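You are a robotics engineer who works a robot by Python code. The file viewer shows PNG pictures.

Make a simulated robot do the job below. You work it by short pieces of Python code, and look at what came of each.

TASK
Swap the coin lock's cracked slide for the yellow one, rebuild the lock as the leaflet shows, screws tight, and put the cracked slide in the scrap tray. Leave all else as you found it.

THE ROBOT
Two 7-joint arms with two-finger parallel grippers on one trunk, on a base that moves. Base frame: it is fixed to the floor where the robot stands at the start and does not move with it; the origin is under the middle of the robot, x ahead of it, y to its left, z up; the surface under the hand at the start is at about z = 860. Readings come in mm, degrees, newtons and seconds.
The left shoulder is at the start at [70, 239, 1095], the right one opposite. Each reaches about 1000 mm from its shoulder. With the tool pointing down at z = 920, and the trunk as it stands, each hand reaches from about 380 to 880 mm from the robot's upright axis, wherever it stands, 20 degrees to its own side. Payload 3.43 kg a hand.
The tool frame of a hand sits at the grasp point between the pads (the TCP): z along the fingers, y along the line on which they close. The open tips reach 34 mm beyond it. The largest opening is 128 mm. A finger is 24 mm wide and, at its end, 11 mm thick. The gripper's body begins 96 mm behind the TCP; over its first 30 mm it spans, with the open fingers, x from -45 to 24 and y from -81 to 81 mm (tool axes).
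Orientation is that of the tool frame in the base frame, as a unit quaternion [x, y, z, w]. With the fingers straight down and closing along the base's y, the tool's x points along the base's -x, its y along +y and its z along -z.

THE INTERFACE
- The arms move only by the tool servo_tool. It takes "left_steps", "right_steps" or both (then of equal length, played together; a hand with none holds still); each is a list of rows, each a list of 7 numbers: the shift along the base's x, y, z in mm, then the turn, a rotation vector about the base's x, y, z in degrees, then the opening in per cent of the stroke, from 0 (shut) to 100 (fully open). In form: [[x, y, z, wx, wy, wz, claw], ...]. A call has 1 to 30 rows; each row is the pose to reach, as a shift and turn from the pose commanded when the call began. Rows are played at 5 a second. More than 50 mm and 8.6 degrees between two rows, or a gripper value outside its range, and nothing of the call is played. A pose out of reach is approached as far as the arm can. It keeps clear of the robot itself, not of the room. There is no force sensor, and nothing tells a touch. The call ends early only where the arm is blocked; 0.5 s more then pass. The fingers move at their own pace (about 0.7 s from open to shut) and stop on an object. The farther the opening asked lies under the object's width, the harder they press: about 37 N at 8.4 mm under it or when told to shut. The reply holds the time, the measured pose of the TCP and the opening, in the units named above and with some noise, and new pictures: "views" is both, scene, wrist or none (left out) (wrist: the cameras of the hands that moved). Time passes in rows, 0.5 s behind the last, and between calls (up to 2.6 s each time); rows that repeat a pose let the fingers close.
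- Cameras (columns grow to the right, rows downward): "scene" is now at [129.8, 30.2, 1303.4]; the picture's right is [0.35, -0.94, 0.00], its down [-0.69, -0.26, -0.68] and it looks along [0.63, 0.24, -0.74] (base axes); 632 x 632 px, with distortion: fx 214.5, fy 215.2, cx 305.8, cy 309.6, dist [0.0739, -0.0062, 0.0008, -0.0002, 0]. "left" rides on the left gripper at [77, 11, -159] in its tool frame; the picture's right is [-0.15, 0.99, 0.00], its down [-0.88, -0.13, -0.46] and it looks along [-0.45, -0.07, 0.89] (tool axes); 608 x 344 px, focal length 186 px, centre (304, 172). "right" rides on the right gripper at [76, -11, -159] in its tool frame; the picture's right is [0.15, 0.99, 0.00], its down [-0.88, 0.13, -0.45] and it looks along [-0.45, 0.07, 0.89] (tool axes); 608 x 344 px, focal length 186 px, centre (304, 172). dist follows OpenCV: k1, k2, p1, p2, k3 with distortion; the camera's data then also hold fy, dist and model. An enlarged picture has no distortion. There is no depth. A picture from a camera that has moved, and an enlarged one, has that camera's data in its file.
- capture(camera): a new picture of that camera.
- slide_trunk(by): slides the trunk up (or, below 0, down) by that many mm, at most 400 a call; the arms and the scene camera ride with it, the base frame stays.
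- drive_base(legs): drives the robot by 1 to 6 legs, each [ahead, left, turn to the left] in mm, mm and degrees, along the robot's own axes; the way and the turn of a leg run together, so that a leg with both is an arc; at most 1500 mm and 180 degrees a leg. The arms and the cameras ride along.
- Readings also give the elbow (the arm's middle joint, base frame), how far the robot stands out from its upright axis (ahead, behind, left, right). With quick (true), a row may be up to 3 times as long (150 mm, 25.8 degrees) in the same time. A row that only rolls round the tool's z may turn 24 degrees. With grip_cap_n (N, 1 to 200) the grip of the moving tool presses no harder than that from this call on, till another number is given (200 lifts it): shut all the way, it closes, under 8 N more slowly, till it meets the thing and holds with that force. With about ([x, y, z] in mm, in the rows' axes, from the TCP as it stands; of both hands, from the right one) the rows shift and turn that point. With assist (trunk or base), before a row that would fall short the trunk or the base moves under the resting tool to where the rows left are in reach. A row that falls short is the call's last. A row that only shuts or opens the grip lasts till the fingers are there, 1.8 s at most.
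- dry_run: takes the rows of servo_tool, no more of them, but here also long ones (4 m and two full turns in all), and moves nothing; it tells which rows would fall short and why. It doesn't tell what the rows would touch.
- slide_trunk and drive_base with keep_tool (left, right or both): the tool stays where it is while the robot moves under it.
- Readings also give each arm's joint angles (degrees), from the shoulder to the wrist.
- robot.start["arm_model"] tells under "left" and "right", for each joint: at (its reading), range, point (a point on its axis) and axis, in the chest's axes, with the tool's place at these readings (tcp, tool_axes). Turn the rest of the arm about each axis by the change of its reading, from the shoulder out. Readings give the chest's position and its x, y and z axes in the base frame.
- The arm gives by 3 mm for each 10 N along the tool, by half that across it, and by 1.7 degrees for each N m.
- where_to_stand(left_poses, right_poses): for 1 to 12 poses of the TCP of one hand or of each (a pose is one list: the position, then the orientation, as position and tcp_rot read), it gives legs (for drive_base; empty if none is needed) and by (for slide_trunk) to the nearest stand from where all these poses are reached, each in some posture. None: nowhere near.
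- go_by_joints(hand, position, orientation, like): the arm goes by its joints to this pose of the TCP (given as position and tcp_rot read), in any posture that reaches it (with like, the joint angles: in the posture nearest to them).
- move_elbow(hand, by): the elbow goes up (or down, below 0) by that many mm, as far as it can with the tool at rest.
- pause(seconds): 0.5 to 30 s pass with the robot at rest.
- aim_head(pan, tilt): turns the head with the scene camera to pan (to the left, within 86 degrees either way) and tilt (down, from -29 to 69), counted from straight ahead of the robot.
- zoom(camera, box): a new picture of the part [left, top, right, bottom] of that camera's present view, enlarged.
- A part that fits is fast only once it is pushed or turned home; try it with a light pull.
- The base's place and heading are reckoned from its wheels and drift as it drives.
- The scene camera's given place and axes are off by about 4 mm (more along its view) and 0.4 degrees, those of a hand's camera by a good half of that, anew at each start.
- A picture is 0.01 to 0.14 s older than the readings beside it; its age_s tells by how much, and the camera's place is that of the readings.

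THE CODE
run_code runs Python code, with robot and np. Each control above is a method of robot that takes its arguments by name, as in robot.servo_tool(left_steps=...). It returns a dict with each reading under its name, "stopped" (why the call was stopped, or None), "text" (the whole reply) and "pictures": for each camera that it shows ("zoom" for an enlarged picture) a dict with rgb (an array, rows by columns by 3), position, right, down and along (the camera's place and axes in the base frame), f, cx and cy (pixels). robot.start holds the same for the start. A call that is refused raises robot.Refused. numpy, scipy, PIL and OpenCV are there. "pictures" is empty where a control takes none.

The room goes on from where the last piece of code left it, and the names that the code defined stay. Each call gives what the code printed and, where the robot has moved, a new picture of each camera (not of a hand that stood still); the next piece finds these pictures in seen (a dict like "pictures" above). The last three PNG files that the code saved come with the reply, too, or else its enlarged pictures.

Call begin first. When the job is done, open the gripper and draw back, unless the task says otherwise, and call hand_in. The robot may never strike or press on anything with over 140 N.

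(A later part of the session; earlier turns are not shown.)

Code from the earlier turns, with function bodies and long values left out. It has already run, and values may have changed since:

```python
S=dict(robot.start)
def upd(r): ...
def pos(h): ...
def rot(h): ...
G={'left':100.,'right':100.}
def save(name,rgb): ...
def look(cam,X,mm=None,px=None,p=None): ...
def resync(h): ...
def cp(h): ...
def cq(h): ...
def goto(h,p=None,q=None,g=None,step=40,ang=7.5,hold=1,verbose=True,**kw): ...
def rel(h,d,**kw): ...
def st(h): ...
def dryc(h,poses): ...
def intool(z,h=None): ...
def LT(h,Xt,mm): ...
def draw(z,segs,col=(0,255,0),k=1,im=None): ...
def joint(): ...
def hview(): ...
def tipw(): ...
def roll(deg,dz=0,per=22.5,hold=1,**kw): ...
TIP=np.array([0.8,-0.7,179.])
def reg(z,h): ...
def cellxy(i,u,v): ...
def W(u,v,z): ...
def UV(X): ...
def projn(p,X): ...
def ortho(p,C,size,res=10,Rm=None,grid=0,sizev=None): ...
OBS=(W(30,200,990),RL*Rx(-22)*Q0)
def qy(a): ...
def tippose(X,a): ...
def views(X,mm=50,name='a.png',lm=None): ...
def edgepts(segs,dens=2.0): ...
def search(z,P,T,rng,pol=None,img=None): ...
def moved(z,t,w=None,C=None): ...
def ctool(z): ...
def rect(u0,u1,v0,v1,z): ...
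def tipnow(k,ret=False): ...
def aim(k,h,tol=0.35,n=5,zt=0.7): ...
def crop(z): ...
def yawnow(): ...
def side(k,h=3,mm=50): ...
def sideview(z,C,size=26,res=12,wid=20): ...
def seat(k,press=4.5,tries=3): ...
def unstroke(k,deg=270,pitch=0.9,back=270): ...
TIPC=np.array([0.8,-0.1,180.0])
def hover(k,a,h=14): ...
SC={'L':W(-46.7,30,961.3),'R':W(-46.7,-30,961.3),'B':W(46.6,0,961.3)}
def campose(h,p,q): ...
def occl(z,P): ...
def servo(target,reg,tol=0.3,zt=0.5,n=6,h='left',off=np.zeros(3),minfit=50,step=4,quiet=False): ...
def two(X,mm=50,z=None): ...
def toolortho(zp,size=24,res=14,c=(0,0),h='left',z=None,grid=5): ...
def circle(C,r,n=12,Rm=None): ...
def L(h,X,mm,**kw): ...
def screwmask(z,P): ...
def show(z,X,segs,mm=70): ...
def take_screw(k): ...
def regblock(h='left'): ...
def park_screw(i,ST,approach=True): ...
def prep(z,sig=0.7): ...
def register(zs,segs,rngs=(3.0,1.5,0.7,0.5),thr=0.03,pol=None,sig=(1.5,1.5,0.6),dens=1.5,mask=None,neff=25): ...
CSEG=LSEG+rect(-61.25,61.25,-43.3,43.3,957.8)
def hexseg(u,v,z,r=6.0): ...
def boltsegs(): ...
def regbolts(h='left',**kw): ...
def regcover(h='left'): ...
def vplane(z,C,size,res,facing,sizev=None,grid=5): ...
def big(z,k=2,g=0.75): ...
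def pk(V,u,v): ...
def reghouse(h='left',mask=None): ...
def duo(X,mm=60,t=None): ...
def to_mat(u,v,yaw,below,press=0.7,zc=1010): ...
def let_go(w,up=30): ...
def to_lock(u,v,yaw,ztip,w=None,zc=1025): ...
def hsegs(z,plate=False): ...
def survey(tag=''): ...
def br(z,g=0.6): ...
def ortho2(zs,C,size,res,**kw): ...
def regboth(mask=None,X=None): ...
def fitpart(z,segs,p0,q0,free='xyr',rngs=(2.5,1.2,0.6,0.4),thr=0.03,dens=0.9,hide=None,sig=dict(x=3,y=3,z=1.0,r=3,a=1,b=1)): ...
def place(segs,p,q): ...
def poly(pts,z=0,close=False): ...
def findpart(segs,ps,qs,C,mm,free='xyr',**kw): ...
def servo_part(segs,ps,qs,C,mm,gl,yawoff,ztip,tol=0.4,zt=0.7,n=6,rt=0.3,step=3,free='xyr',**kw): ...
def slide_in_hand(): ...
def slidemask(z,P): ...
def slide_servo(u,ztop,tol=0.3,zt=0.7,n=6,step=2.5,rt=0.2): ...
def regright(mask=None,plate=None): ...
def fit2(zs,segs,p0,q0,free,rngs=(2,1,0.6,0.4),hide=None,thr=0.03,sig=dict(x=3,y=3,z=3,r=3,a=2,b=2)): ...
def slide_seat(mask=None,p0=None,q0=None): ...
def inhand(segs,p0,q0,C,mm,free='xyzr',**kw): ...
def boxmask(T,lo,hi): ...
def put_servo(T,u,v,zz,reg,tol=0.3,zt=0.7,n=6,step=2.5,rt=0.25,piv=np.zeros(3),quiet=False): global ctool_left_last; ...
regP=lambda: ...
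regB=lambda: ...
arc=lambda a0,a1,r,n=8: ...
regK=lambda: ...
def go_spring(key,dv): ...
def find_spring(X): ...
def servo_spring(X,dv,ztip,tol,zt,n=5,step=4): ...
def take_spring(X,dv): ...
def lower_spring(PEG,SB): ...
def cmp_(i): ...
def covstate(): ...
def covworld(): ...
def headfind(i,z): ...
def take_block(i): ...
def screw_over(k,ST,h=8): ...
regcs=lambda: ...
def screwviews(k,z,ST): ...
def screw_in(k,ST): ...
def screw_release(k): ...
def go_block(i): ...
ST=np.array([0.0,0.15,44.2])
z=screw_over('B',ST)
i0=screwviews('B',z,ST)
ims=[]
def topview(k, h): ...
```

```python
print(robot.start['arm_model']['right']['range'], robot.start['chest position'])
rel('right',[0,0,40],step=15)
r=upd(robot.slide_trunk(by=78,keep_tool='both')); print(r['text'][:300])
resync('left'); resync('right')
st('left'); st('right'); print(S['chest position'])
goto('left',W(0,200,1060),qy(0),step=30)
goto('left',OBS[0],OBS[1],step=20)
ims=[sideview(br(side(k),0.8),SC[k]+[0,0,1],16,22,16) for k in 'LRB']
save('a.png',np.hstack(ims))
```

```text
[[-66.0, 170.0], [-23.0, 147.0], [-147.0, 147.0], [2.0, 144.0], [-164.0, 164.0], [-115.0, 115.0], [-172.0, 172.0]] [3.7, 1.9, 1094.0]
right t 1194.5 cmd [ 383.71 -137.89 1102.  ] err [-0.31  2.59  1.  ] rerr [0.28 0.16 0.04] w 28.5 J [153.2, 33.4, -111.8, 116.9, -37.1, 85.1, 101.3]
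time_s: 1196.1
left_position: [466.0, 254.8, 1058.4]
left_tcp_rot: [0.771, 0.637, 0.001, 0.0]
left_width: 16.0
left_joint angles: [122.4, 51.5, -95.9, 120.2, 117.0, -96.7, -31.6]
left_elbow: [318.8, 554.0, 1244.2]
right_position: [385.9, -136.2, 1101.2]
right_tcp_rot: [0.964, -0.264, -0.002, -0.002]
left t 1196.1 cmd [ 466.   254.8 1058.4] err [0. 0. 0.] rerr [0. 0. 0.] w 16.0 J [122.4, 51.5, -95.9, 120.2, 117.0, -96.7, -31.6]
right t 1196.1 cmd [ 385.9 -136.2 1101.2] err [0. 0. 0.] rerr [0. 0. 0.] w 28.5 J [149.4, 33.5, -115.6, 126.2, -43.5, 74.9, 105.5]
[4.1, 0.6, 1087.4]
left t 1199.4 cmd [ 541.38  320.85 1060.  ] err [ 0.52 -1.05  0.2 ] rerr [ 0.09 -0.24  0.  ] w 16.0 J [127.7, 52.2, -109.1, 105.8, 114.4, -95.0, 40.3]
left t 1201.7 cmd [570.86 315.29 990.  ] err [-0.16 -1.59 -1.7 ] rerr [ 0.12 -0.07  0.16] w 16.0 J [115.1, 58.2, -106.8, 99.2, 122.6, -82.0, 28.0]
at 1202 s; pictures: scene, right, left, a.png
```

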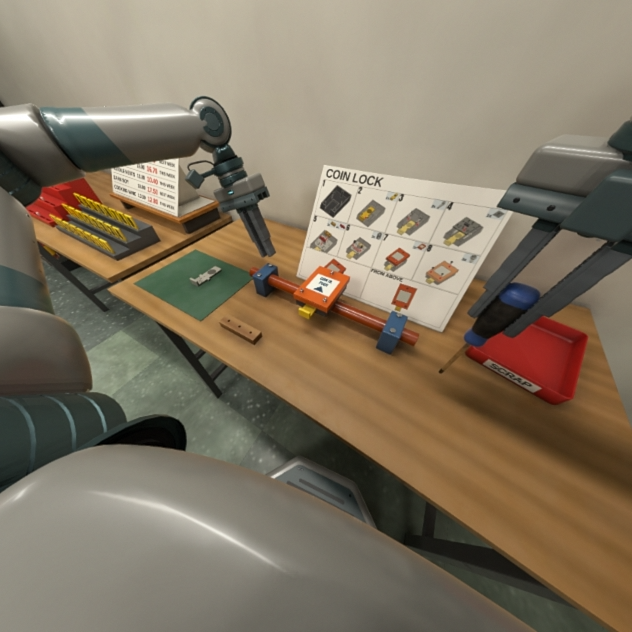

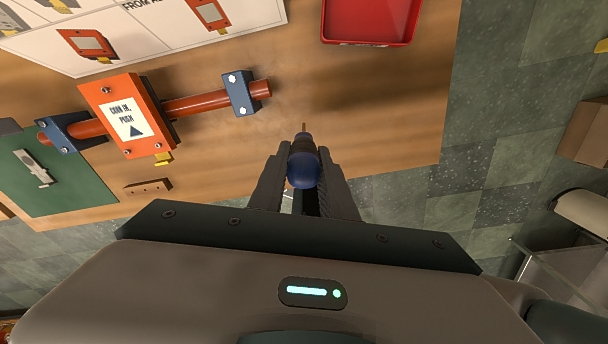

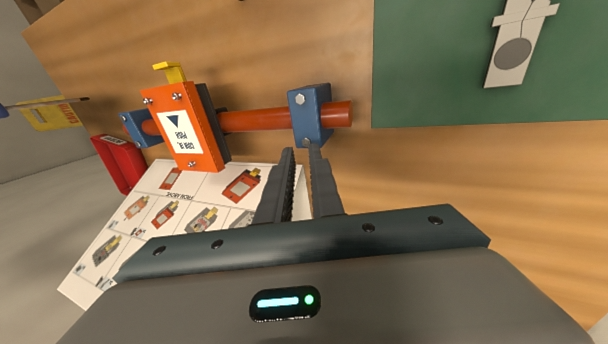

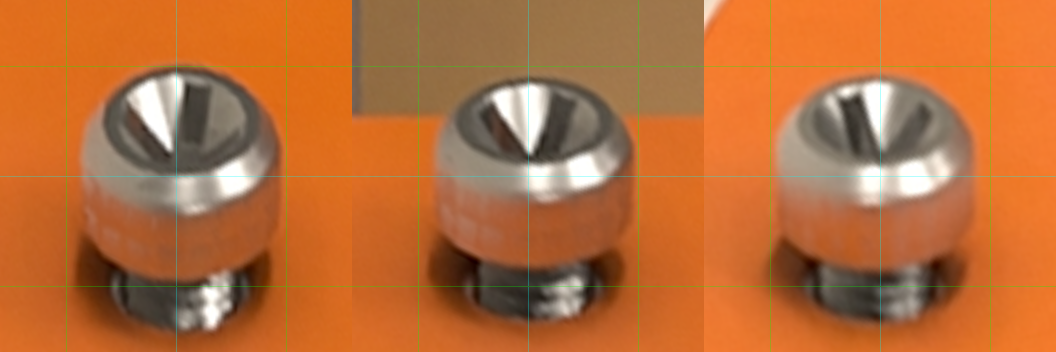

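```python
goto('right',[*cp('right')[:2],1180],qy(-200),step=25)
hover('R',-211,h=35); st('right')
X=aim('R',14,tol=0.6,zt=1.2)
def bitview(k,h=8):
    return sideview(br(side(k,h=h),0.8),SC[k]+[0,0,h],26,14,20)
i0=bitview('R',9)
roll(-270); st('right'); print(yawnow())
X,z=tipnow('R',True); print(UV(X)-UV(SC['R']),z['fit'],z['t'])
i1=bitview('R',9)
save('a.png',np.hstack([i0,i1]))
save('b.png',draw(br(z,0.8),CSEG,k=2))
```

```text
right t 1202.9 cmd [ 385.9 -136.2 1180. ] err [-0.3 -0.7  1.9] rerr [-0.17 -0.19 -0.18] w 28.5 J [153.1, 33.3, -111.6, 116.6, -37.3, 85.7, 101.4]
right t 1206.2 cmd [ 451.84  103.48 1175.3 ] err [-1.24  2.22  1.5 ] rerr [-0.3  -0.13 -0.27] w 28.5 J [146.0, 0.3, -110.5, 87.2, -32.3, 81.3, 113.0]
  aim R err(uvz) [-2.29 -1.25 22.08] (294, 363, 0.066) [-0.14 -0.89  0.65]
  aim R err(uvz) [ 0.21  0.58 -0.87] (284, 361, 0.08) [-0.03 -0.47  0.29]
  aim R err(uvz) [ 0.08  0.02 -0.31] (293, 361, 0.06) [ 0.26 -0.55  0.31]
right t 1211.4 cmd [ 454.08  103.86 1153.92] err [-0.18 -0.76  1.38] rerr [-0.5   0.28 -0.43] w 28.5 J [115.1, 1.0, -72.1, 89.2, -63.8, 107.3, -131.8]
59.00000000000007
[-0.76 -1.61 13.58] (219, 311, 0.046) [-0.39  0.68 -0.47]
at 1211 s; pictures: scene, right, a.png, b.png
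```

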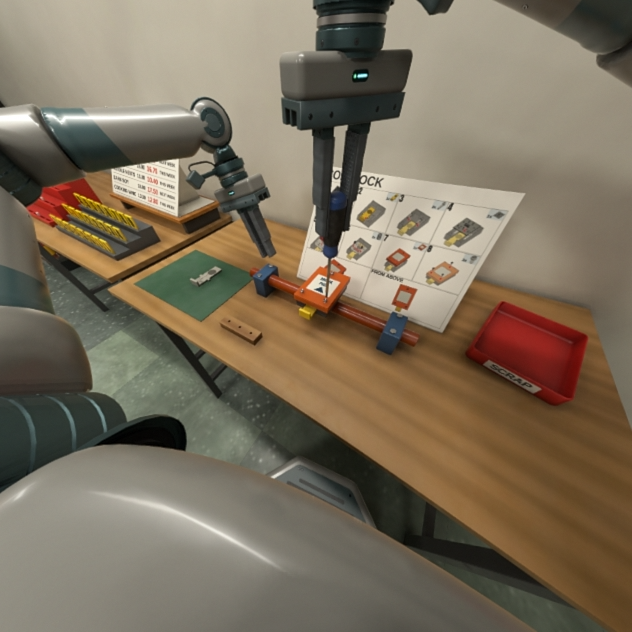

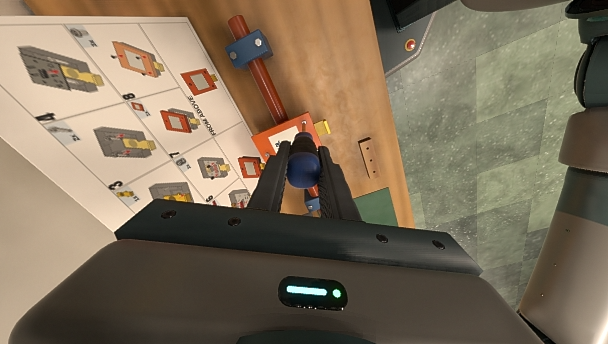

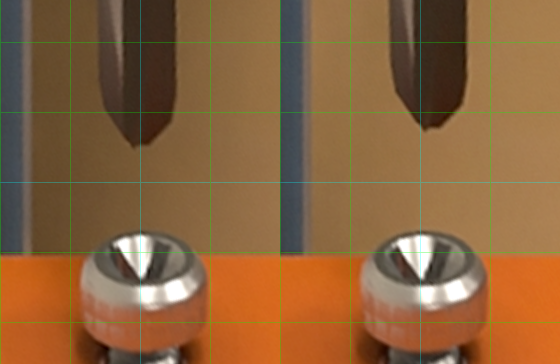

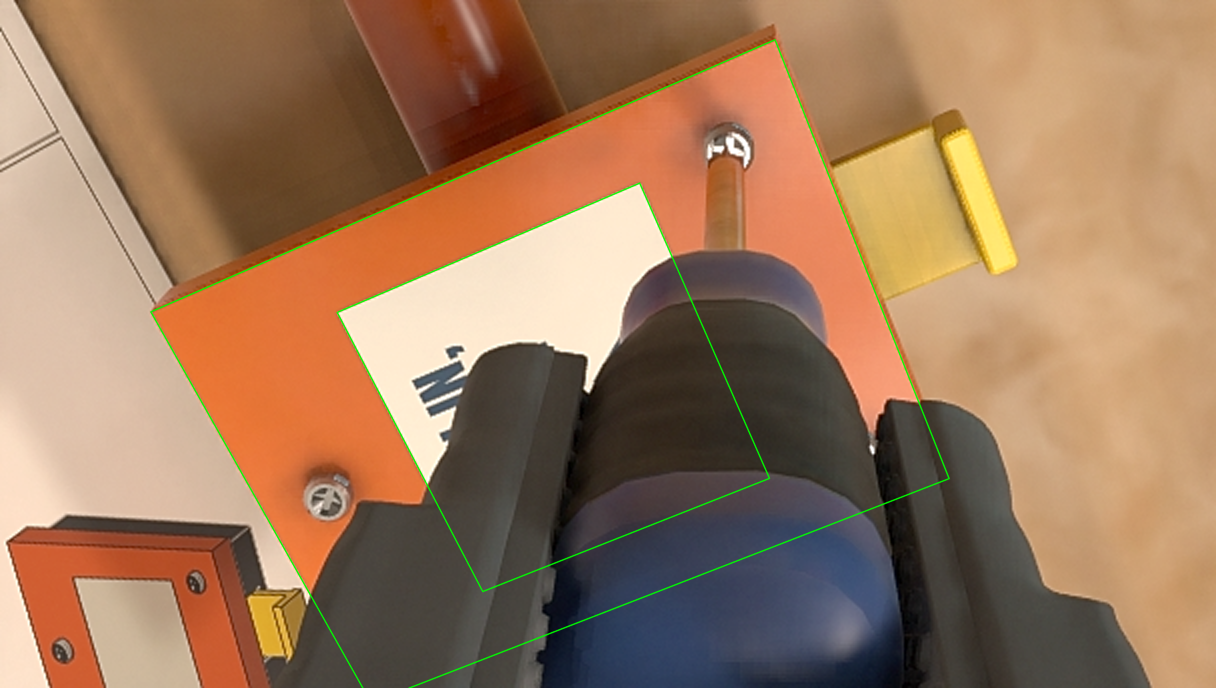

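```python
RISE={'R':3.3,'L':3.3,'B':3.3}; TIN={'R':0,'L':0,'B':0}
def sv(k): return sideview(br(side(k),0.8),SC[k]+[0,0,1],16,18,14)
def camyaw(k):
    X,z=tipnow(k,True); p,q=ctool(z); return X
def stroke(k,deg=270,press=4.5,back=270,pitch=0.8,per=15):
    if not seat(k,press=press): return [sv(k)]
    a0=sv(k)
    r=roll(deg,dz=-pitch*deg/360,per=per); RISE[k]-=pitch*deg/360; TIN[k]+=deg
    X=tipnow(k)
    print('turned',TIN[k],'tip',UV(X)-UV(SC[k]),'rerr',(rot('right')*cq('right').inv()).as_rotvec(degrees=True),'J',S['right_joint angles'],'w',S['right_width'])
    a1=sv(k)
    rel('right',[0,0,14],step=3,verbose=False)
    a2=sv(k)
    if back: roll(-back)
    return [a0,a1,a2]
ims=stroke('R',270,press=3.5)
save('a.png',np.hstack(ims))
```

```text
aim R err(uvz) [-0.76 -1.61  7.77] (220, 311, 0.047) [-0.39  0.68 -0.49]
  aim R err(uvz) [-0.33 -1.1  -0.  ] (213, 305, 0.042) [ 0.62  0.63 -0.32]
  aim R err(uvz) [-0.07  0.33 -0.13] (224, 309, 0.04) [-0.68 -0.46 -0.31]
  entering [-0.41  0.21  2.92]
seated [-0.37  0.09  2.6 ] err [-2.26 -1.26  7.47]
not seated
  aim R err(uvz) [0.44 0.55 0.56] (220, 312, 0.047) [ 0.39 -0.54 -0.38]
  aim R err(uvz) [-0.07  0.78  0.09] (223, 312, 0.06) [-0.49 -0.04 -1.16]
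  aim R err(uvz) [-0.34  0.33 -0.1 ] (222, 311, 0.057) [-0.41 -0.02 -1.15]
  aim R err(uvz) [-0.42 -0.13 -0.36] (217, 308, 0.042) [ 0.03  0.49 -0.27]
  entering [-0.29  0.    2.7 ]
seated [-0.34  0.09  2.5 ] err [-2.36 -0.32  7.5 ]
not seated
  aim R err(uvz) [-0.1  -0.94 -0.38] (214, 307, 0.043) [-0.43  0.71 -0.32]
  aim R err(uvz) [-0.03 -0.13  0.06] (220, 309, 0.041) [-0.42 -0.92 -0.12]
  entering [0.06 0.1  3.1 ]
seated [-0.37  0.14  2.67] err [-2.42 -1.3   8.69]
not seated
at 1224 s; pictures: scene, right, a.png
```

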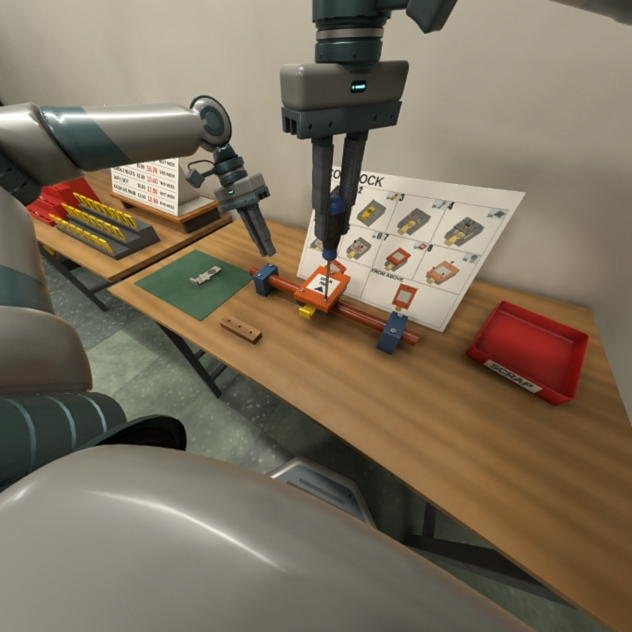

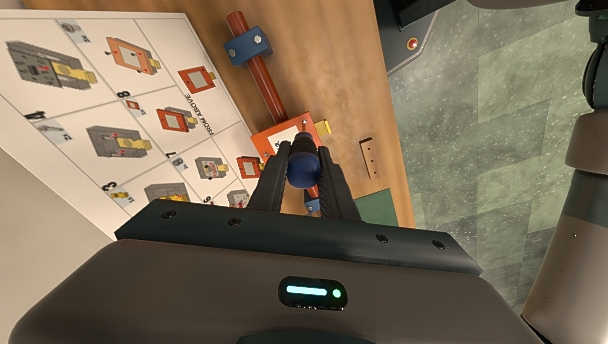

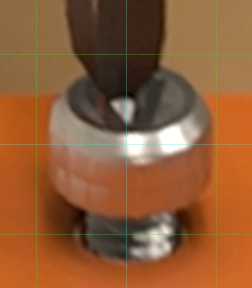

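```python
rel('right',[0,0,6],step=3,verbose=False)
X=tipnow('R'); print(UV(X)-UV(SC['R']))
zs=br(side('R',h=6),0.8); print('side cam',UV(zs['position'])-UV(SC['R']))
i0=sideview(zs,X,16,24,14)
zt=br(intool(LT('right',[0,0,60],170)),0.8)
X=aim('R',6.5,tol=0.45,n=4)
rel('right',[0,0,-3.5],step=1.75,verbose=False); rel('right',[0,0,-3],step=1.5,verbose=False)
X=tipnow('R'); print(UV(X)-UV(SC['R']),pos('right')-cp('right'))
i1=sideview(br(side('R'),0.8),SC['R']+[0,0,3],16,24,14)
save('a.png',np.hstack([i0,i1])); save('b.png',look('scene',SC['R']+[0,0,4],50)['rgb'])
```

```text
[ 0.69 -0.31 10.76]
side cam [  0.86 297.16 169.79]
  aim R err(uvz) [ 0.7  -0.31  4.25] (215, 311, 0.06) [ 0.76 -0.01  0.93]
  aim R err(uvz) [-0.62  0.12  0.93] (225, 312, 0.057) [-1.36 -0.15 -0.93]
  aim R err(uvz) [ 0.    0.04 -0.13] (221, 313, 0.046) [-1.54 -0.63 -0.78]
[-0.33  0.16  2.75] [-2.86 -0.24  4.19]
at 1228 s; pictures: scene, a.png, b.png
```

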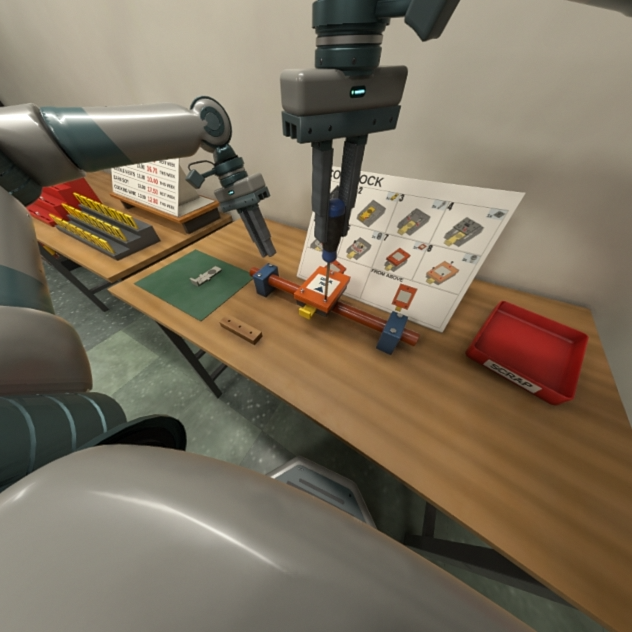

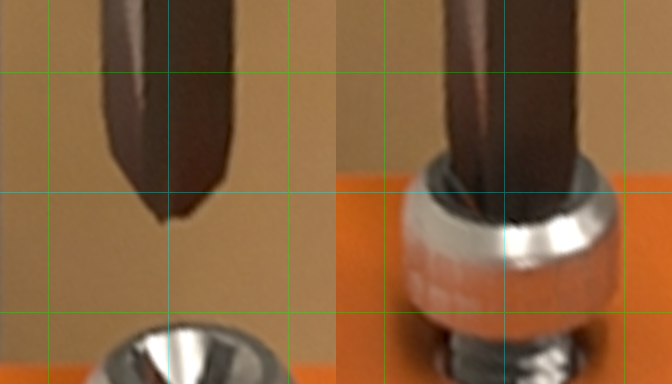

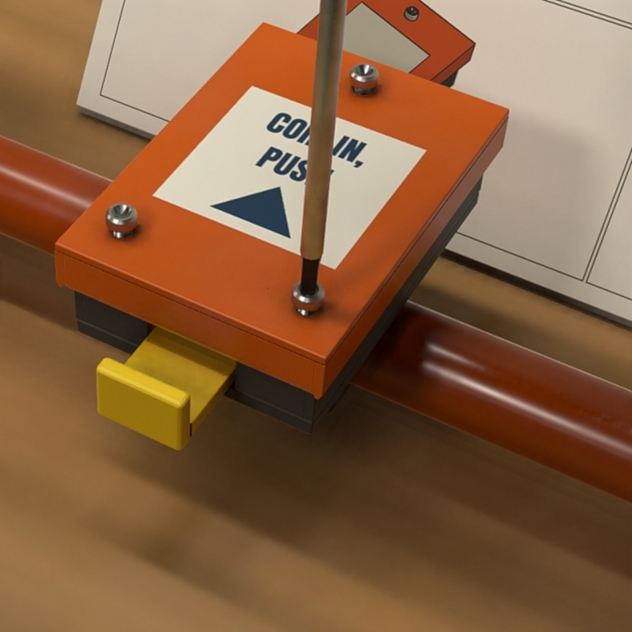

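```python
TIPC=np.array([0.8,-0.1,182.2]); TIP=np.array([0.8,-0.3,181.2])
k='R'; ims=[sv(k)]
for i in range(3):
    roll(90,dz=-0.2,per=15); RISE[k]-=0.2; TIN[k]+=90
    X=tipnow(k); print('turned',TIN[k],'tip',UV(X)-UV(SC[k]),'err',pos('right')-cp('right'),'rerr',(rot('right')*cq('right').inv()).as_rotvec(degrees=True))
    ims.append(sv(k))
rel('right',[0,0,14],step=3,verbose=False)
ims.append(sv(k))
save('a.png',np.hstack(ims))
```

```text
turned 90 tip [-0.16  0.1  -0.48] err [-1.16 -2.24  3.39] rerr [-0.09  0.4  -0.17]
turned 180 tip [ 0.01  0.11 -0.79] err [-2.26 -1.64  2.89] rerr [-0.19  0.42 -0.17]
turned 270 tip [-0.08 -0.28 -0.51] err [-2.66 -1.54  2.49] rerr [-0.17  0.19 -0.02]
at 1235 s; pictures: scene, right, a.png
```

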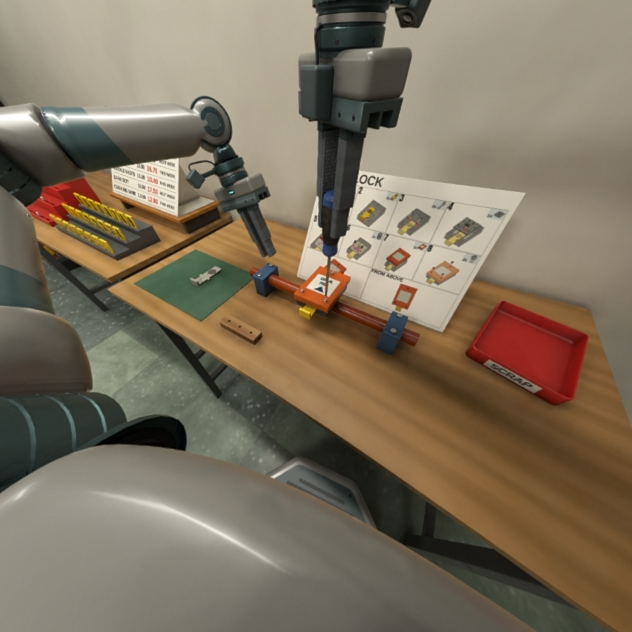

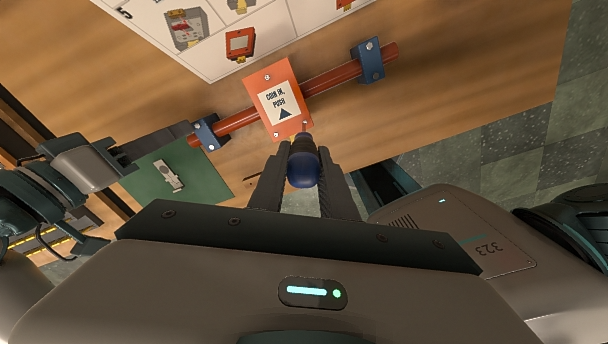

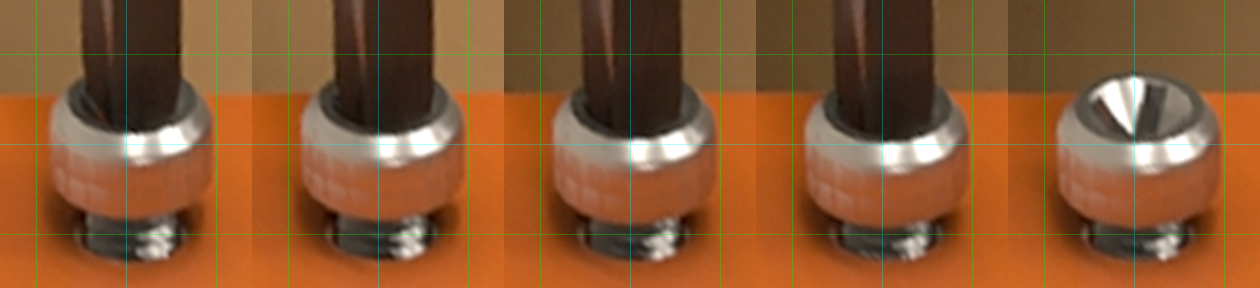

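```python
def stroke(k,deg=270,press=4.0,extra=5,pitch=0.8,per=15):
    roll(-(deg+extra))
    if not seat(k,press=press,tries=2): return [sv(k)]
    a0=sv(k)
    r=roll(deg+extra,dz=-pitch*deg/360,per=per); RISE[k]-=pitch*deg/360; TIN[k]+=deg
    X=tipnow(k)
    print('turned',TIN[k],'yaw',round(yawnow(),1),'tip',UV(X)-UV(SC[k]),'err',pos('right')-cp('right'),'rerr',(rot('right')*cq('right').inv()).as_rotvec(degrees=True),'w',S['right_width'])
    a1=sv(k)
    rel('right',[0,0,14],step=3,verbose=False)
    a2=sv(k)
    return [a0,a1,a2]
ims=stroke('R'); 
if len(ims)==3: ims+=stroke('R')
save('a.png',np.hstack(ims))
```

```text
aim R err(uvz) [ 0.02 -0.08  6.29] (237, 315, 0.053) [ 0.02 -0.05 -0.68]
  aim R err(uvz) [-0.15 -0.05 -1.21] (228, 312, 0.051) [-1.04  0.1  -0.76]
  aim R err(uvz) [0.05 0.57 0.75] (232, 312, 0.046) [-0.52  0.5  -0.25]
  aim R err(uvz) [ 0.15 -0.05 -0.46] (227, 313, 0.046) [ 0.03 -1.41  0.05]
  entering [ 0.34 -0.54  1.45]
seated [-0.52 -0.09 -1.07] err [-1.92 -1.46  4.06]
turned 540 yaw 149.0 tip [ 0.43 -0.47 -0.88] err [-2.02 -0.56  5.06] rerr [-0.24  0.34 -0.17] w 28.5
  aim R err(uvz) [ 0.27 -0.45  4.82] (233, 314, 0.042) [-0.54 -0.54 -0.39]
  aim R err(uvz) [-0.75  0.67 -0.24] (232, 314, 0.049) [-1.11  0.01 -0.32]
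  aim R err(uvz) [-0.36  0.4  -0.23] (227, 311, 0.042) [-0.94  0.32 -0.09]
  aim R err(uvz) [ 1.04 -0.54  0.65] (230, 313, 0.055) [-0.95 -0.57 -0.87]
  entering [0.36 0.24 2.14]
seated [-0.57 -0.6  -1.68] err [-2.81  0.06  5.54]
turned 810 yaw 149.0 tip [ 0.53 -0.49 -1.56] err [-2.91  0.16  5.44] rerr [-0.21  0.08 -0.17] w 28.5
at 1261 s; pictures: scene, a.png
```

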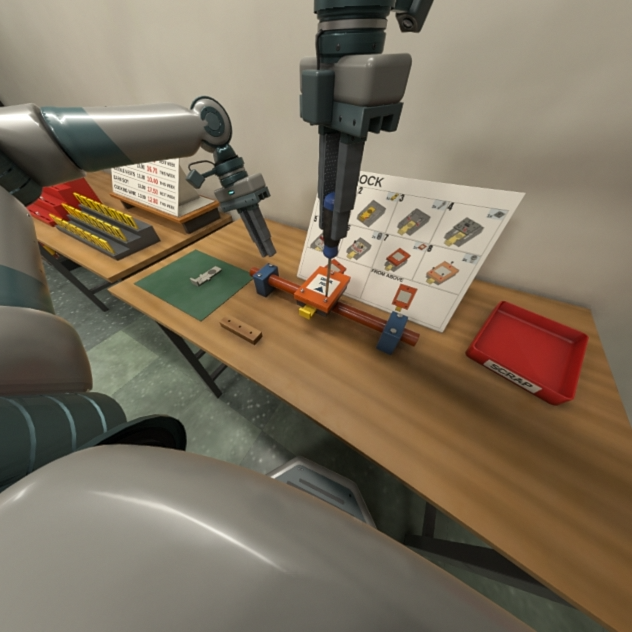

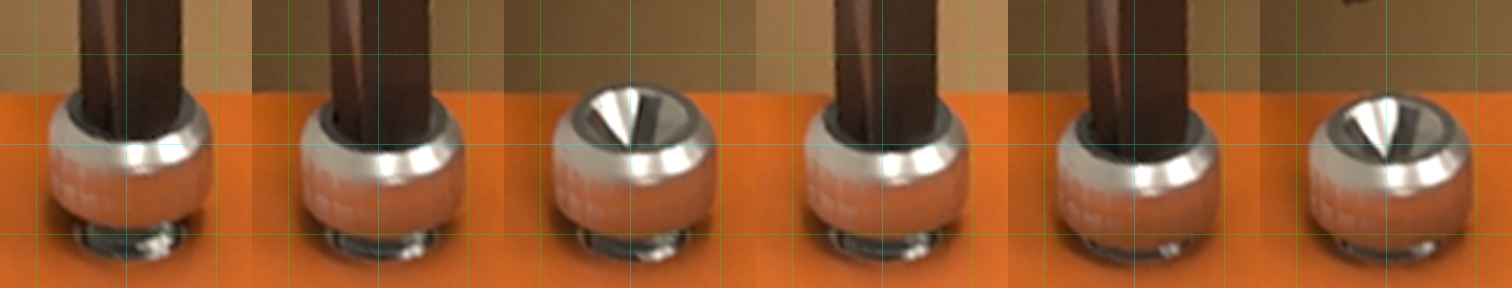

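```python
RISE['R']=1.8
ims=stroke('R')
if len(ims)==3: ims+=stroke('R')
save('a.png',np.hstack(ims))
```

```text
aim R err(uvz) [ 1.18 -0.41  4.45] (234, 314, 0.039) [-0.66  0.24 -0.08]
  aim R err(uvz) [ 0.13 -0.16  0.3 ] (231, 314, 0.046) [-0.62 -1.08 -0.47]
  entering [ 0.24 -0.13  0.23]
seated [-0.72 -0.86 -2.13] err [-2.7  -0.57  4.42]
turned 1080 yaw 149.0 tip [ 0.88 -0.71 -2.11] err [-0.4  -0.57  4.82] rerr [-0.44 -0.2  -0.27] w 28.5
  aim R err(uvz) [-0.96  0.58  4.3 ] (234, 316, 0.055) [-0.43 -0.37 -0.15]
  aim R err(uvz) [0.28 0.2  0.68] (232, 312, 0.041) [ 0.2  -0.23 -0.6 ]
  entering [ 0.78 -0.31  0.85]
seated [-0.9  -1.2  -2.82] err [-1.71  0.61  4.47]
turned 1350 yaw 149.0 tip [ 1.   -0.73 -2.68] err [-2.21 -0.59  4.87] rerr [-0.38 -0.35 -0.06] w 28.5
at 1284 s; pictures: scene, a.png
```

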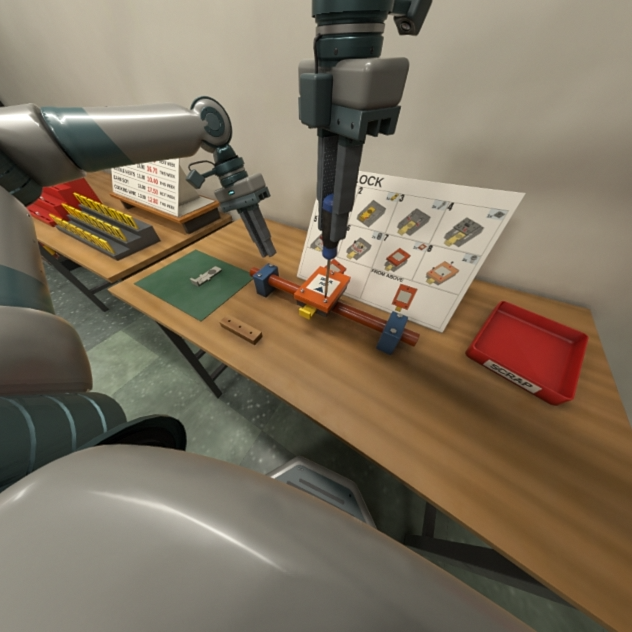

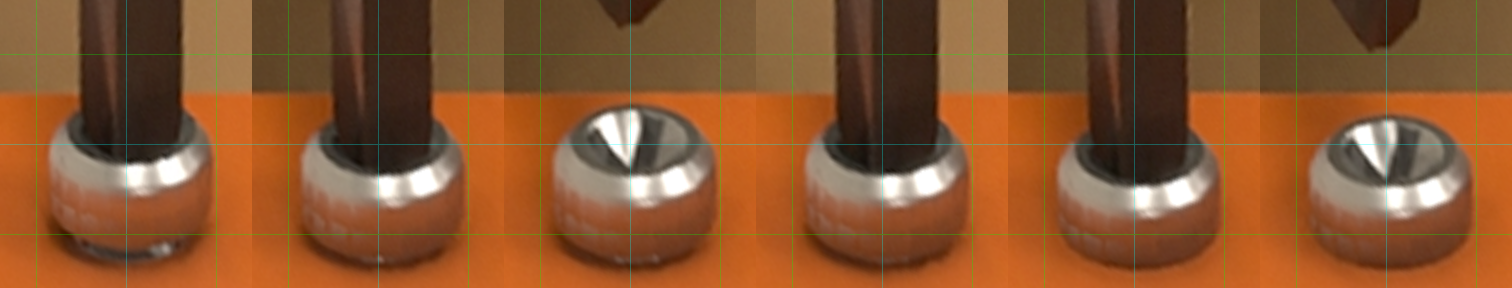

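```python
RISE['R']=0.65; ENDYAW={'R':-211.0,'L':-206.0,'B':-232.5}
TIPC=np.array([-0.5,-0.3,182.2]); TIP=np.array([-0.5,-0.3,181.2])
def tipdelta(k):
    X,z=tipnow(k,True); p,q=ctool(z); d=q.inv().apply((X-SC[k])*[1,1,0]); return X,d
def stroke(k,deg=270,press=4.0,extra=5,pitch=0.8,per=15):
    global TIPC
    roll(-(deg+extra))
    if not seat(k,press=press,tries=2): return [sv(k)]
    a0=sv(k); X,d0=tipdelta(k)
    r=roll(deg+extra,dz=-pitch*deg/360,per=per); RISE[k]-=pitch*deg/360; TIN[k]+=deg
    X,d1=tipdelta(k)
    print('turned',TIN[k],'yaw',round(yawnow(),1),'tip',UV(X)-UV(SC[k]),'d',d0[:2],d1[:2],'err',pos('right')-cp('right'),'rerr',(rot('right')*cq('right').inv()).as_rotvec(degrees=True),'w',S['right_width'])
    TIPC=TIPC-0.6*np.r_[(d0+d1)[:2]/2,0]
    a1=sv(k)
    rel('right',[0,0,14],step=3,verbose=False)
    a2=sv(k)
    return [a0,a1,a2]
def to_screw(k):
    rel('right',[0,0,8],step=8,verbose=False); hover(k,ENDYAW[k],h=20); aim(k,12,tol=0.8,zt=1.5,n=3); st('right')
to_screw('L')
ims=stroke('L',press=3.5)
if len(ims)==3: ims+=stroke('L')
save('a.png',np.hstack(ims)); print(TIPC)
```

```text
aim L err(uvz) [-1.44 -1.4   8.61] (280, 339, 0.074) [-0.16 -0.36 -0.42]
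  aim L err(uvz) [ 0.57  0.25 -0.77] (295, 340, 0.077) [-1.03 -0.31  0.04]
right t 1286.4 cmd [ 465.91  163.   1153.89] err [-1.11 -0.7   1.31] rerr [ 0.07 -0.14 -0.42] w 28.5 J [148.6, -10.2, -119.3, 78.9, -23.1, 77.2, 100.8]
  aim L err(uvz) [ 0.32 -1.11  5.65] (371, 410, 0.065) [-0.73  0.13  0.26]
  aim L err(uvz) [0.48 0.8  0.69] (336, 409, 0.036) [-1.34 -0.37 -0.52]
  aim L err(uvz) [ 0.26  0.49 -0.88] (315, 408, 0.096) [-0.54 -0.02 -0.48]
  aim L err(uvz) [-0.74 -0.77 -0.14] (302, 409, 0.077) [-0.64  0.07 -0.65]
  entering [-1.02 -1.37  2.17]
seated [-0.21 -0.23 -0.52] err [-1.77 -0.04  3.79]
turned 270 yaw 154.0 tip [ 0.06  0.16 -0.85] d [0.3  0.11] [-0.02 -0.17] err [-2.37 -1.74  3.89] rerr [-0.14 -0.07 -0.16] w 28.5
  aim L err(uvz) [-0.46  0.74  4.39] (337, 405, 0.089) [ 0.06 -0.29  0.31]
  aim L err(uvz) [ 0.03 -0.72  0.7 ] (349, 413, 0.079) [-0.35 -0.67  0.26]
  aim L err(uvz) [0.02 0.09 0.8 ] (340, 410, 0.045) [-0.4  -0.35 -0.27]
  aim L err(uvz) [0.67 0.26 0.32] (363, 410, 0.048) [-1.36  0.34 -0.38]
  entering [0.27 0.22 0.71]
seated [-0.3  -0.25 -1.25] err [-1.16 -0.34  4.29]
turned 540 yaw 154.0 tip [-0.08  0.02 -1.43] d [0.34 0.19] [-0.08  0.01] err [-1.16 -1.34  4.39] rerr [-0.22  0.07 -0.27] w 28.5
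[ -0.66  -0.35 182.2 ]
at 1312 s; pictures: scene, right, a.png
```

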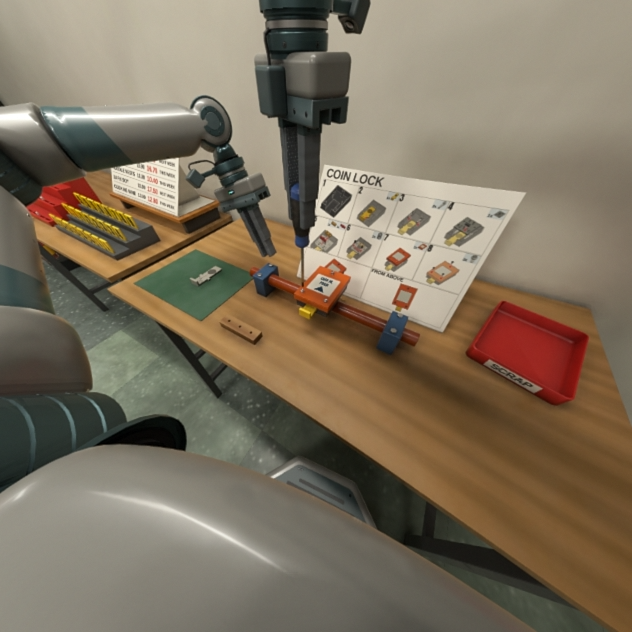

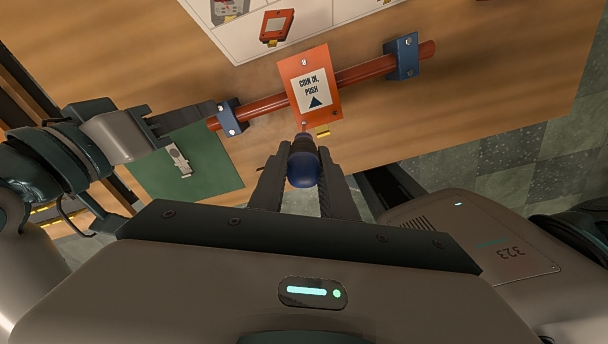

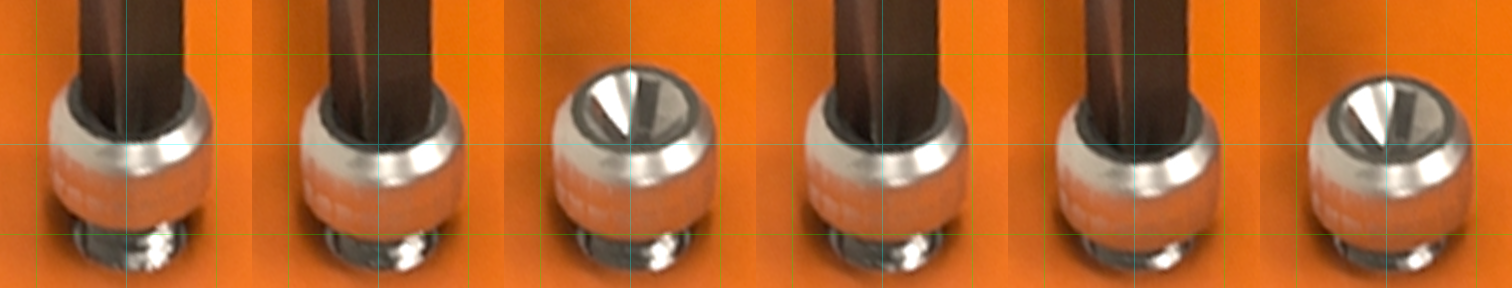

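```python
ims=[]
for d in (270,270,180):
    a=stroke('L',d); ims+=a[-2:]
    if len(a)<3: break
save('a.png',np.hstack(ims)); print(TIPC,RISE)
```

```text
aim L err(uvz) [ 0.25 -0.17  5.46] (353, 410, 0.038) [-0.03 -0.63 -0.2 ]
  aim L err(uvz) [ 0.31 -0.1  -1.08] (308, 409, 0.095) [-0.6   0.52 -0.95]
  aim L err(uvz) [-0.34  0.44 -0.4 ] (302, 411, 0.098) [-1.42 -1.31 -0.94]
  aim L err(uvz) [ 0.13  0.67 -0.65] (317, 413, 0.114) [-1.72 -0.61 -0.54]
  entering [0.73 0.04 1.79]
seated [-0.17 -0.18 -1.39] err [-0.98 -0.04  4.36]
turned 810 yaw 154.0 tip [-0.08  0.23 -2.11] d [0.23 0.09] [-0.17 -0.17] err [-1.78  0.16  4.86] rerr [-0.25 -0.4   0.2 ] w 28.5
  aim L err(uvz) [ 0.07 -0.33  4.54] (346, 406, 0.052) [-0.06  0.53 -0.06]
  aim L err(uvz) [ 0.07  0.53 -0.21] (299, 409, 0.086) [-0.98 -0.31 -0.58]
  aim L err(uvz) [-0.16 -0.36  0.44] (317, 408, 0.079) [-0.79  1.18 -0.81]
  entering [-0.21  0.18  0.72]
seated [-0.14 -0.2  -2.32] err [-1.35 -0.24  3.75]
turned 1080 yaw 154.0 tip [ 0.01  0.21 -2.42] d [0.24 0.06] [-0.08 -0.19] err [-1.25 -0.34  4.95] rerr [-0.14 -0.07 -0.16] w 28.5
  aim L err(uvz) [ 0.18 -0.11  4.32] (155, 265, 0.113) [-0.59  0.7  -0.8 ]
  aim L err(uvz) [-0.47 -0.1  -0.21] (158, 263, 0.092) [ 0.33 -0.01 -0.39]
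  aim L err(uvz) [-0.53 -0.52 -0.07] (160, 261, 0.093) [ 0.22 -0.01 -0.29]
  aim L err(uvz) [-0.37  0.59 -0.38] (149, 275, 0.119) [ 0.05 -0.96 -0.74]
  entering [-0.27  0.1  -0.26]
seated [-0.24 -0.58 -3.24] err [-0.81 -0.93  3.4 ]
turned 1260 yaw 154.0 tip [-0.01  0.27 -2.95] d [ 0.01 -0.63] [-0.12 -0.24] err [-0.81 -0.63  3.4 ] rerr [-0.18 -0.18 -0.05] w 28.5
[ -0.69  -0.02 182.2 ] {'R': 0.65, 'L': 0.49999999999999956, 'B': 3.3}
at 1347 s; pictures: scene, a.png
```

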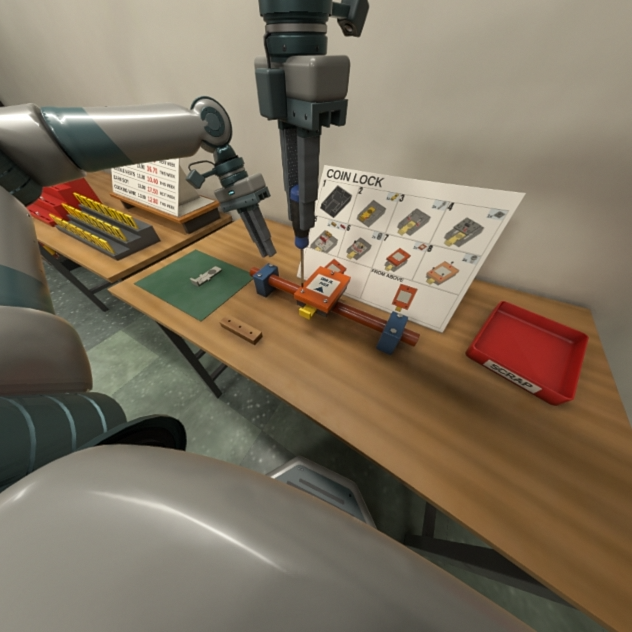

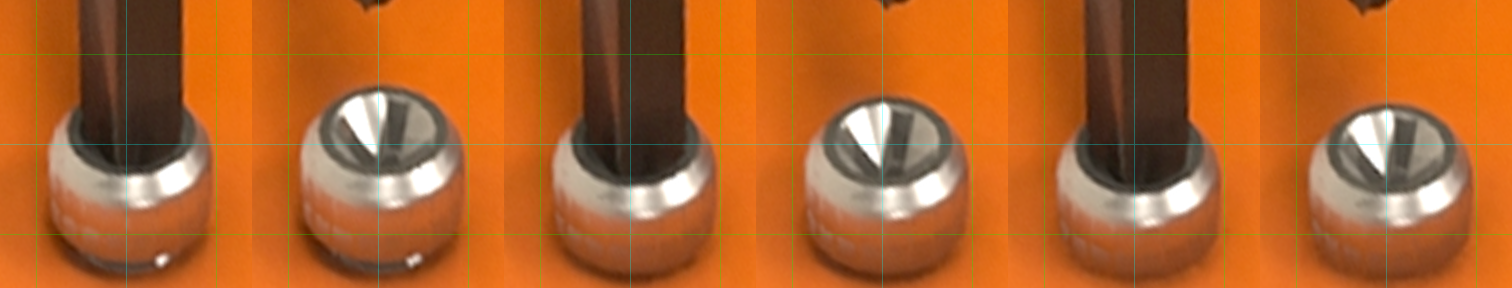

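```python
TIPC=np.array([-0.65,-0.25,182.2]); RISE['L']=0.7
to_screw('B')
axv=cq('right').apply([0,0,1])
print(robot.dry_run(right_steps=[[0,0,-14*i/14,*map(float,-axv*275*i/14),0] for i in range(1,15)])['text'])
```

```text
aim B err(uvz) [-0.55 -1.04  8.88] (239, 342, 0.066) [-0.32  0.06 -0.5 ]
  aim B err(uvz) [0.65 0.03 0.45] (229, 337, 0.063) [ 0.31 -0.34 -0.65]
right t 1350.5 cmd [ 550.83  116.02 1153.62] err [-1.13  0.58  2.98] rerr [-0.2  -0.55 -0.01] w 28.5 J [143.0, -7.9, -125.0, 70.2, -26.2, 81.6, 118.2]
every row is in reach
at 1351 s; pictures: scene, right, 4040_zoom.png, 4043_zoom.png
```

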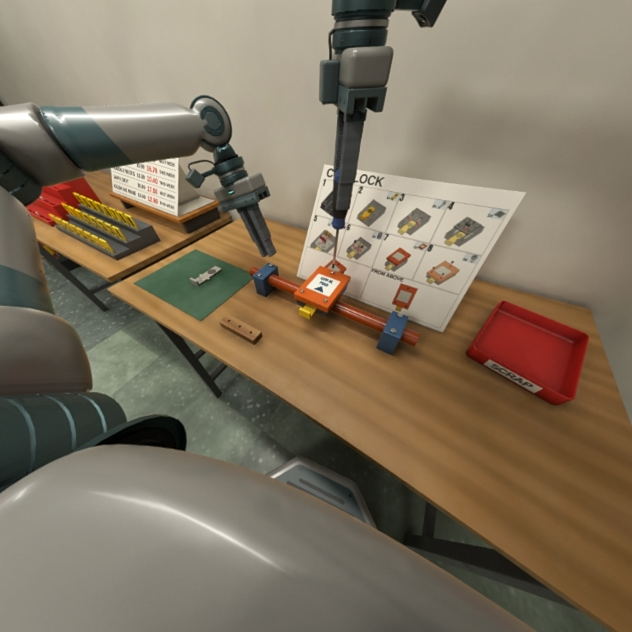

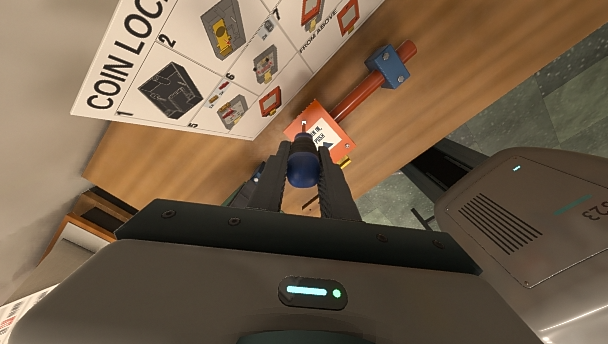

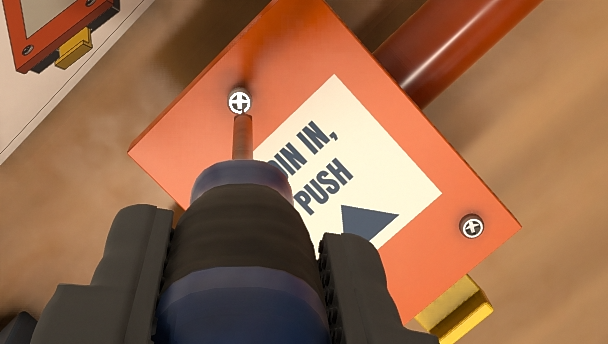

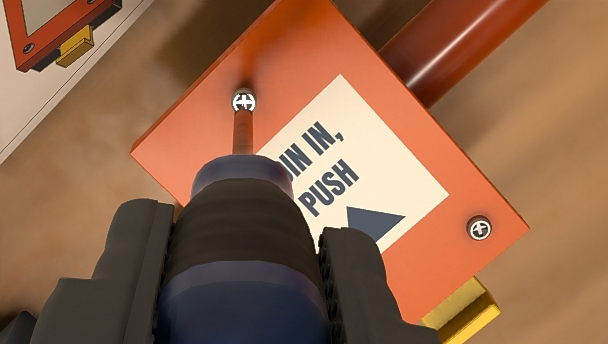

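```python
ims=stroke('B',press=3.5)
if len(ims)==3: ims+=stroke('B')
save('a.png',np.hstack(ims)); print(TIPC)
```

```text
aim B err(uvz) [-1.9  -0.78  6.09] (320, 386, 0.056) [-0.46  0.89  0.45]
  aim B err(uvz) [ 0.06 -0.11  0.39] (315, 385, 0.061) [-0.76  0.52  0.57]
  entering [-0.06 -0.89  2.18]
seated [ 0.28 -0.33  0.56] err [-0.97  1.15  4.76]
turned 270 yaw 127.5 tip [ 0.47 -0.08 -0.77] d [ 0.02 -0.43] [ 0.35 -0.32] err [-1.87  0.05  5.46] rerr [-0.32 -0.08  0.08] w 28.5
  aim B err(uvz) [1.54 0.82 5.13] (334, 384, 0.07) [ 0.09 -0.33  0.58]
  aim B err(uvz) [ 0.01 -0.08 -0.01] (315, 384, 0.056) [-1.28 -0.2   0.41]
  entering [-0.1   0.41  1.96]
seated [ 0.19 -0.08  0.26] err [-2.52 -0.47  7.04]
turned 540 yaw 127.5 tip [ 0.2  -0.13 -1.42] d [-0.09 -0.19] [ 0.23 -0.08] err [-0.12 -1.07  5.54] rerr [-0.08 -0.35 -0.01] w 28.5
[ -0.8    0.06 182.2 ]
at 1375 s; pictures: scene, right, a.png
```

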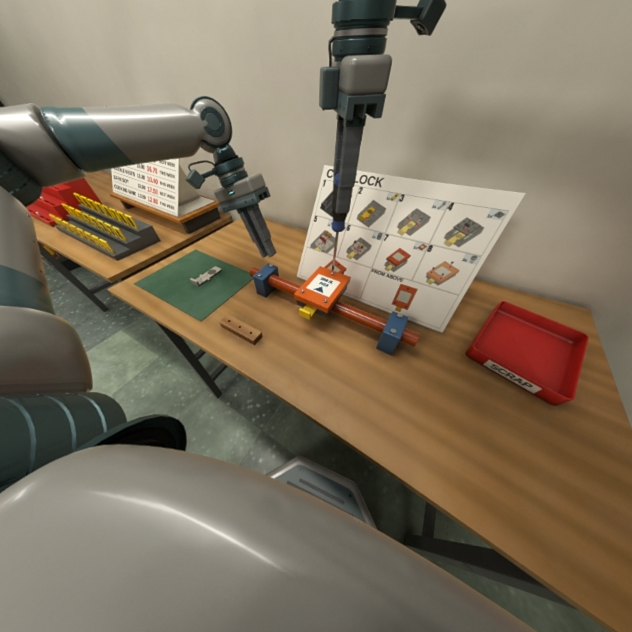

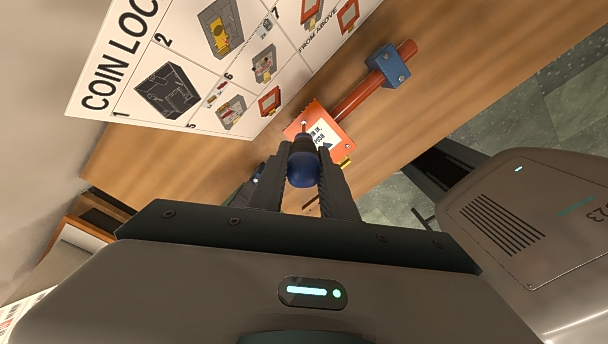

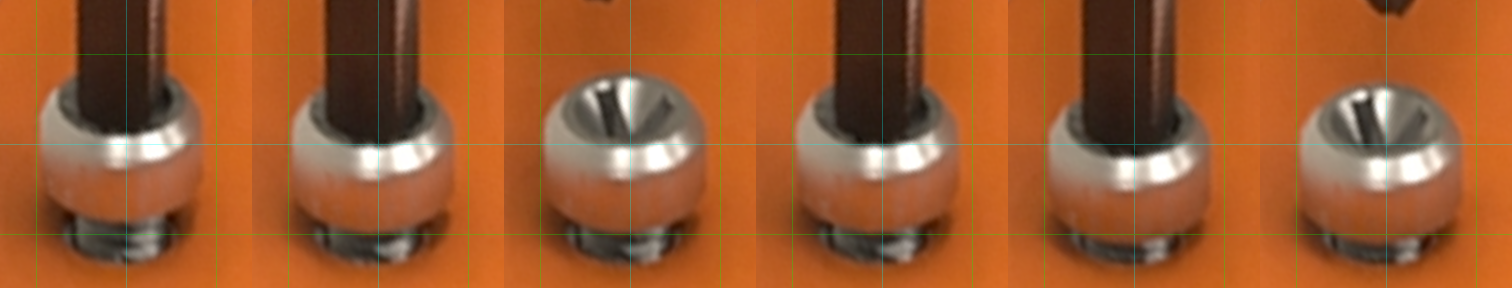

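```python
ims=[]
for d in (270,270,180):
    a=stroke('B',d); ims+=a[-2:]
    if len(a)<3: break
save('a.png',np.hstack(ims)); print(TIPC,RISE)
```

```text
aim B err(uvz) [-1.15 -0.75  4.12] (333, 383, 0.054) [-0.94  0.11  0.43]
  aim B err(uvz) [0.29 0.19 0.08] (320, 384, 0.068) [-0.72  0.63  0.63]
  entering [0.68 0.47 1.22]
seated [ 0.18  0.05 -0.59] err [-2.54 -0.59  5.78]
turned 810 yaw 127.5 tip [ 0.13 -0.14 -1.88] d [-0.17 -0.09] [ 0.19 -0.02] err [-0.94  0.11  6.48] rerr [-0.41 -0.02  0.08] w 28.5
  aim B err(uvz) [ 1.06 -0.15  4.3 ] (308, 384, 0.067) [-0.03 -0.42  0.63]
  aim B err(uvz) [ 0.22 -0.33  0.73] (298, 383, 0.057) [ 0.16 -0.21 -0.04]
  aim B err(uvz) [0.34 0.44 0.38] (307, 383, 0.059) [-1.04 -0.69  0.28]
  aim B err(uvz) [0.29 0.31 0.16] (304, 382, 0.06) [-1.   -0.6   0.29]
  entering [-0.46  0.22  0.5 ]
seated [ 0.1   0.07 -1.11] err [-2.22 -1.14  6.28]
turned 1080 yaw 127.5 tip [ 0.04 -0.21 -2.86] d [-0.12 -0.02] [0.19 0.09] err [-1.62 -0.64  5.08] rerr [-0.2  -0.55 -0.01] w 28.5
  aim B err(uvz) [-0.74 -0.2   3.1 ] (315, 367, 0.059) [-0.26  0.2   0.27]
  aim B err(uvz) [-0.03 -0.44  0.75] (323, 369, 0.062) [ 0.46  0.8  -0.02]
  aim B err(uvz) [-0.68 -0.26 -0.19] (318, 365, 0.064) [-0.16 -0.18  0.42]
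  aim B err(uvz) [ 0.58 -0.04  0.06] (319, 366, 0.062) [ 0.15  0.67 -0.23]
  entering [0.7  0.09 0.43]
seated [ 0.45  0.05 -2.26] err [-2.32 -1.97  4.96]
turned 1260 yaw 127.5 tip [ 0.07 -0.1  -2.94] d [-0.27  0.36] [ 0.12 -0.  ] err [-1.82 -1.47  4.96] rerr [-0.41 -0.02 -0.01] w 28.5
[ -0.78  -0.04 182.2 ] {'R': 0.65, 'L': 0.7, 'B': 0.49999999999999956}
at 1409 s; pictures: scene, a.png
```

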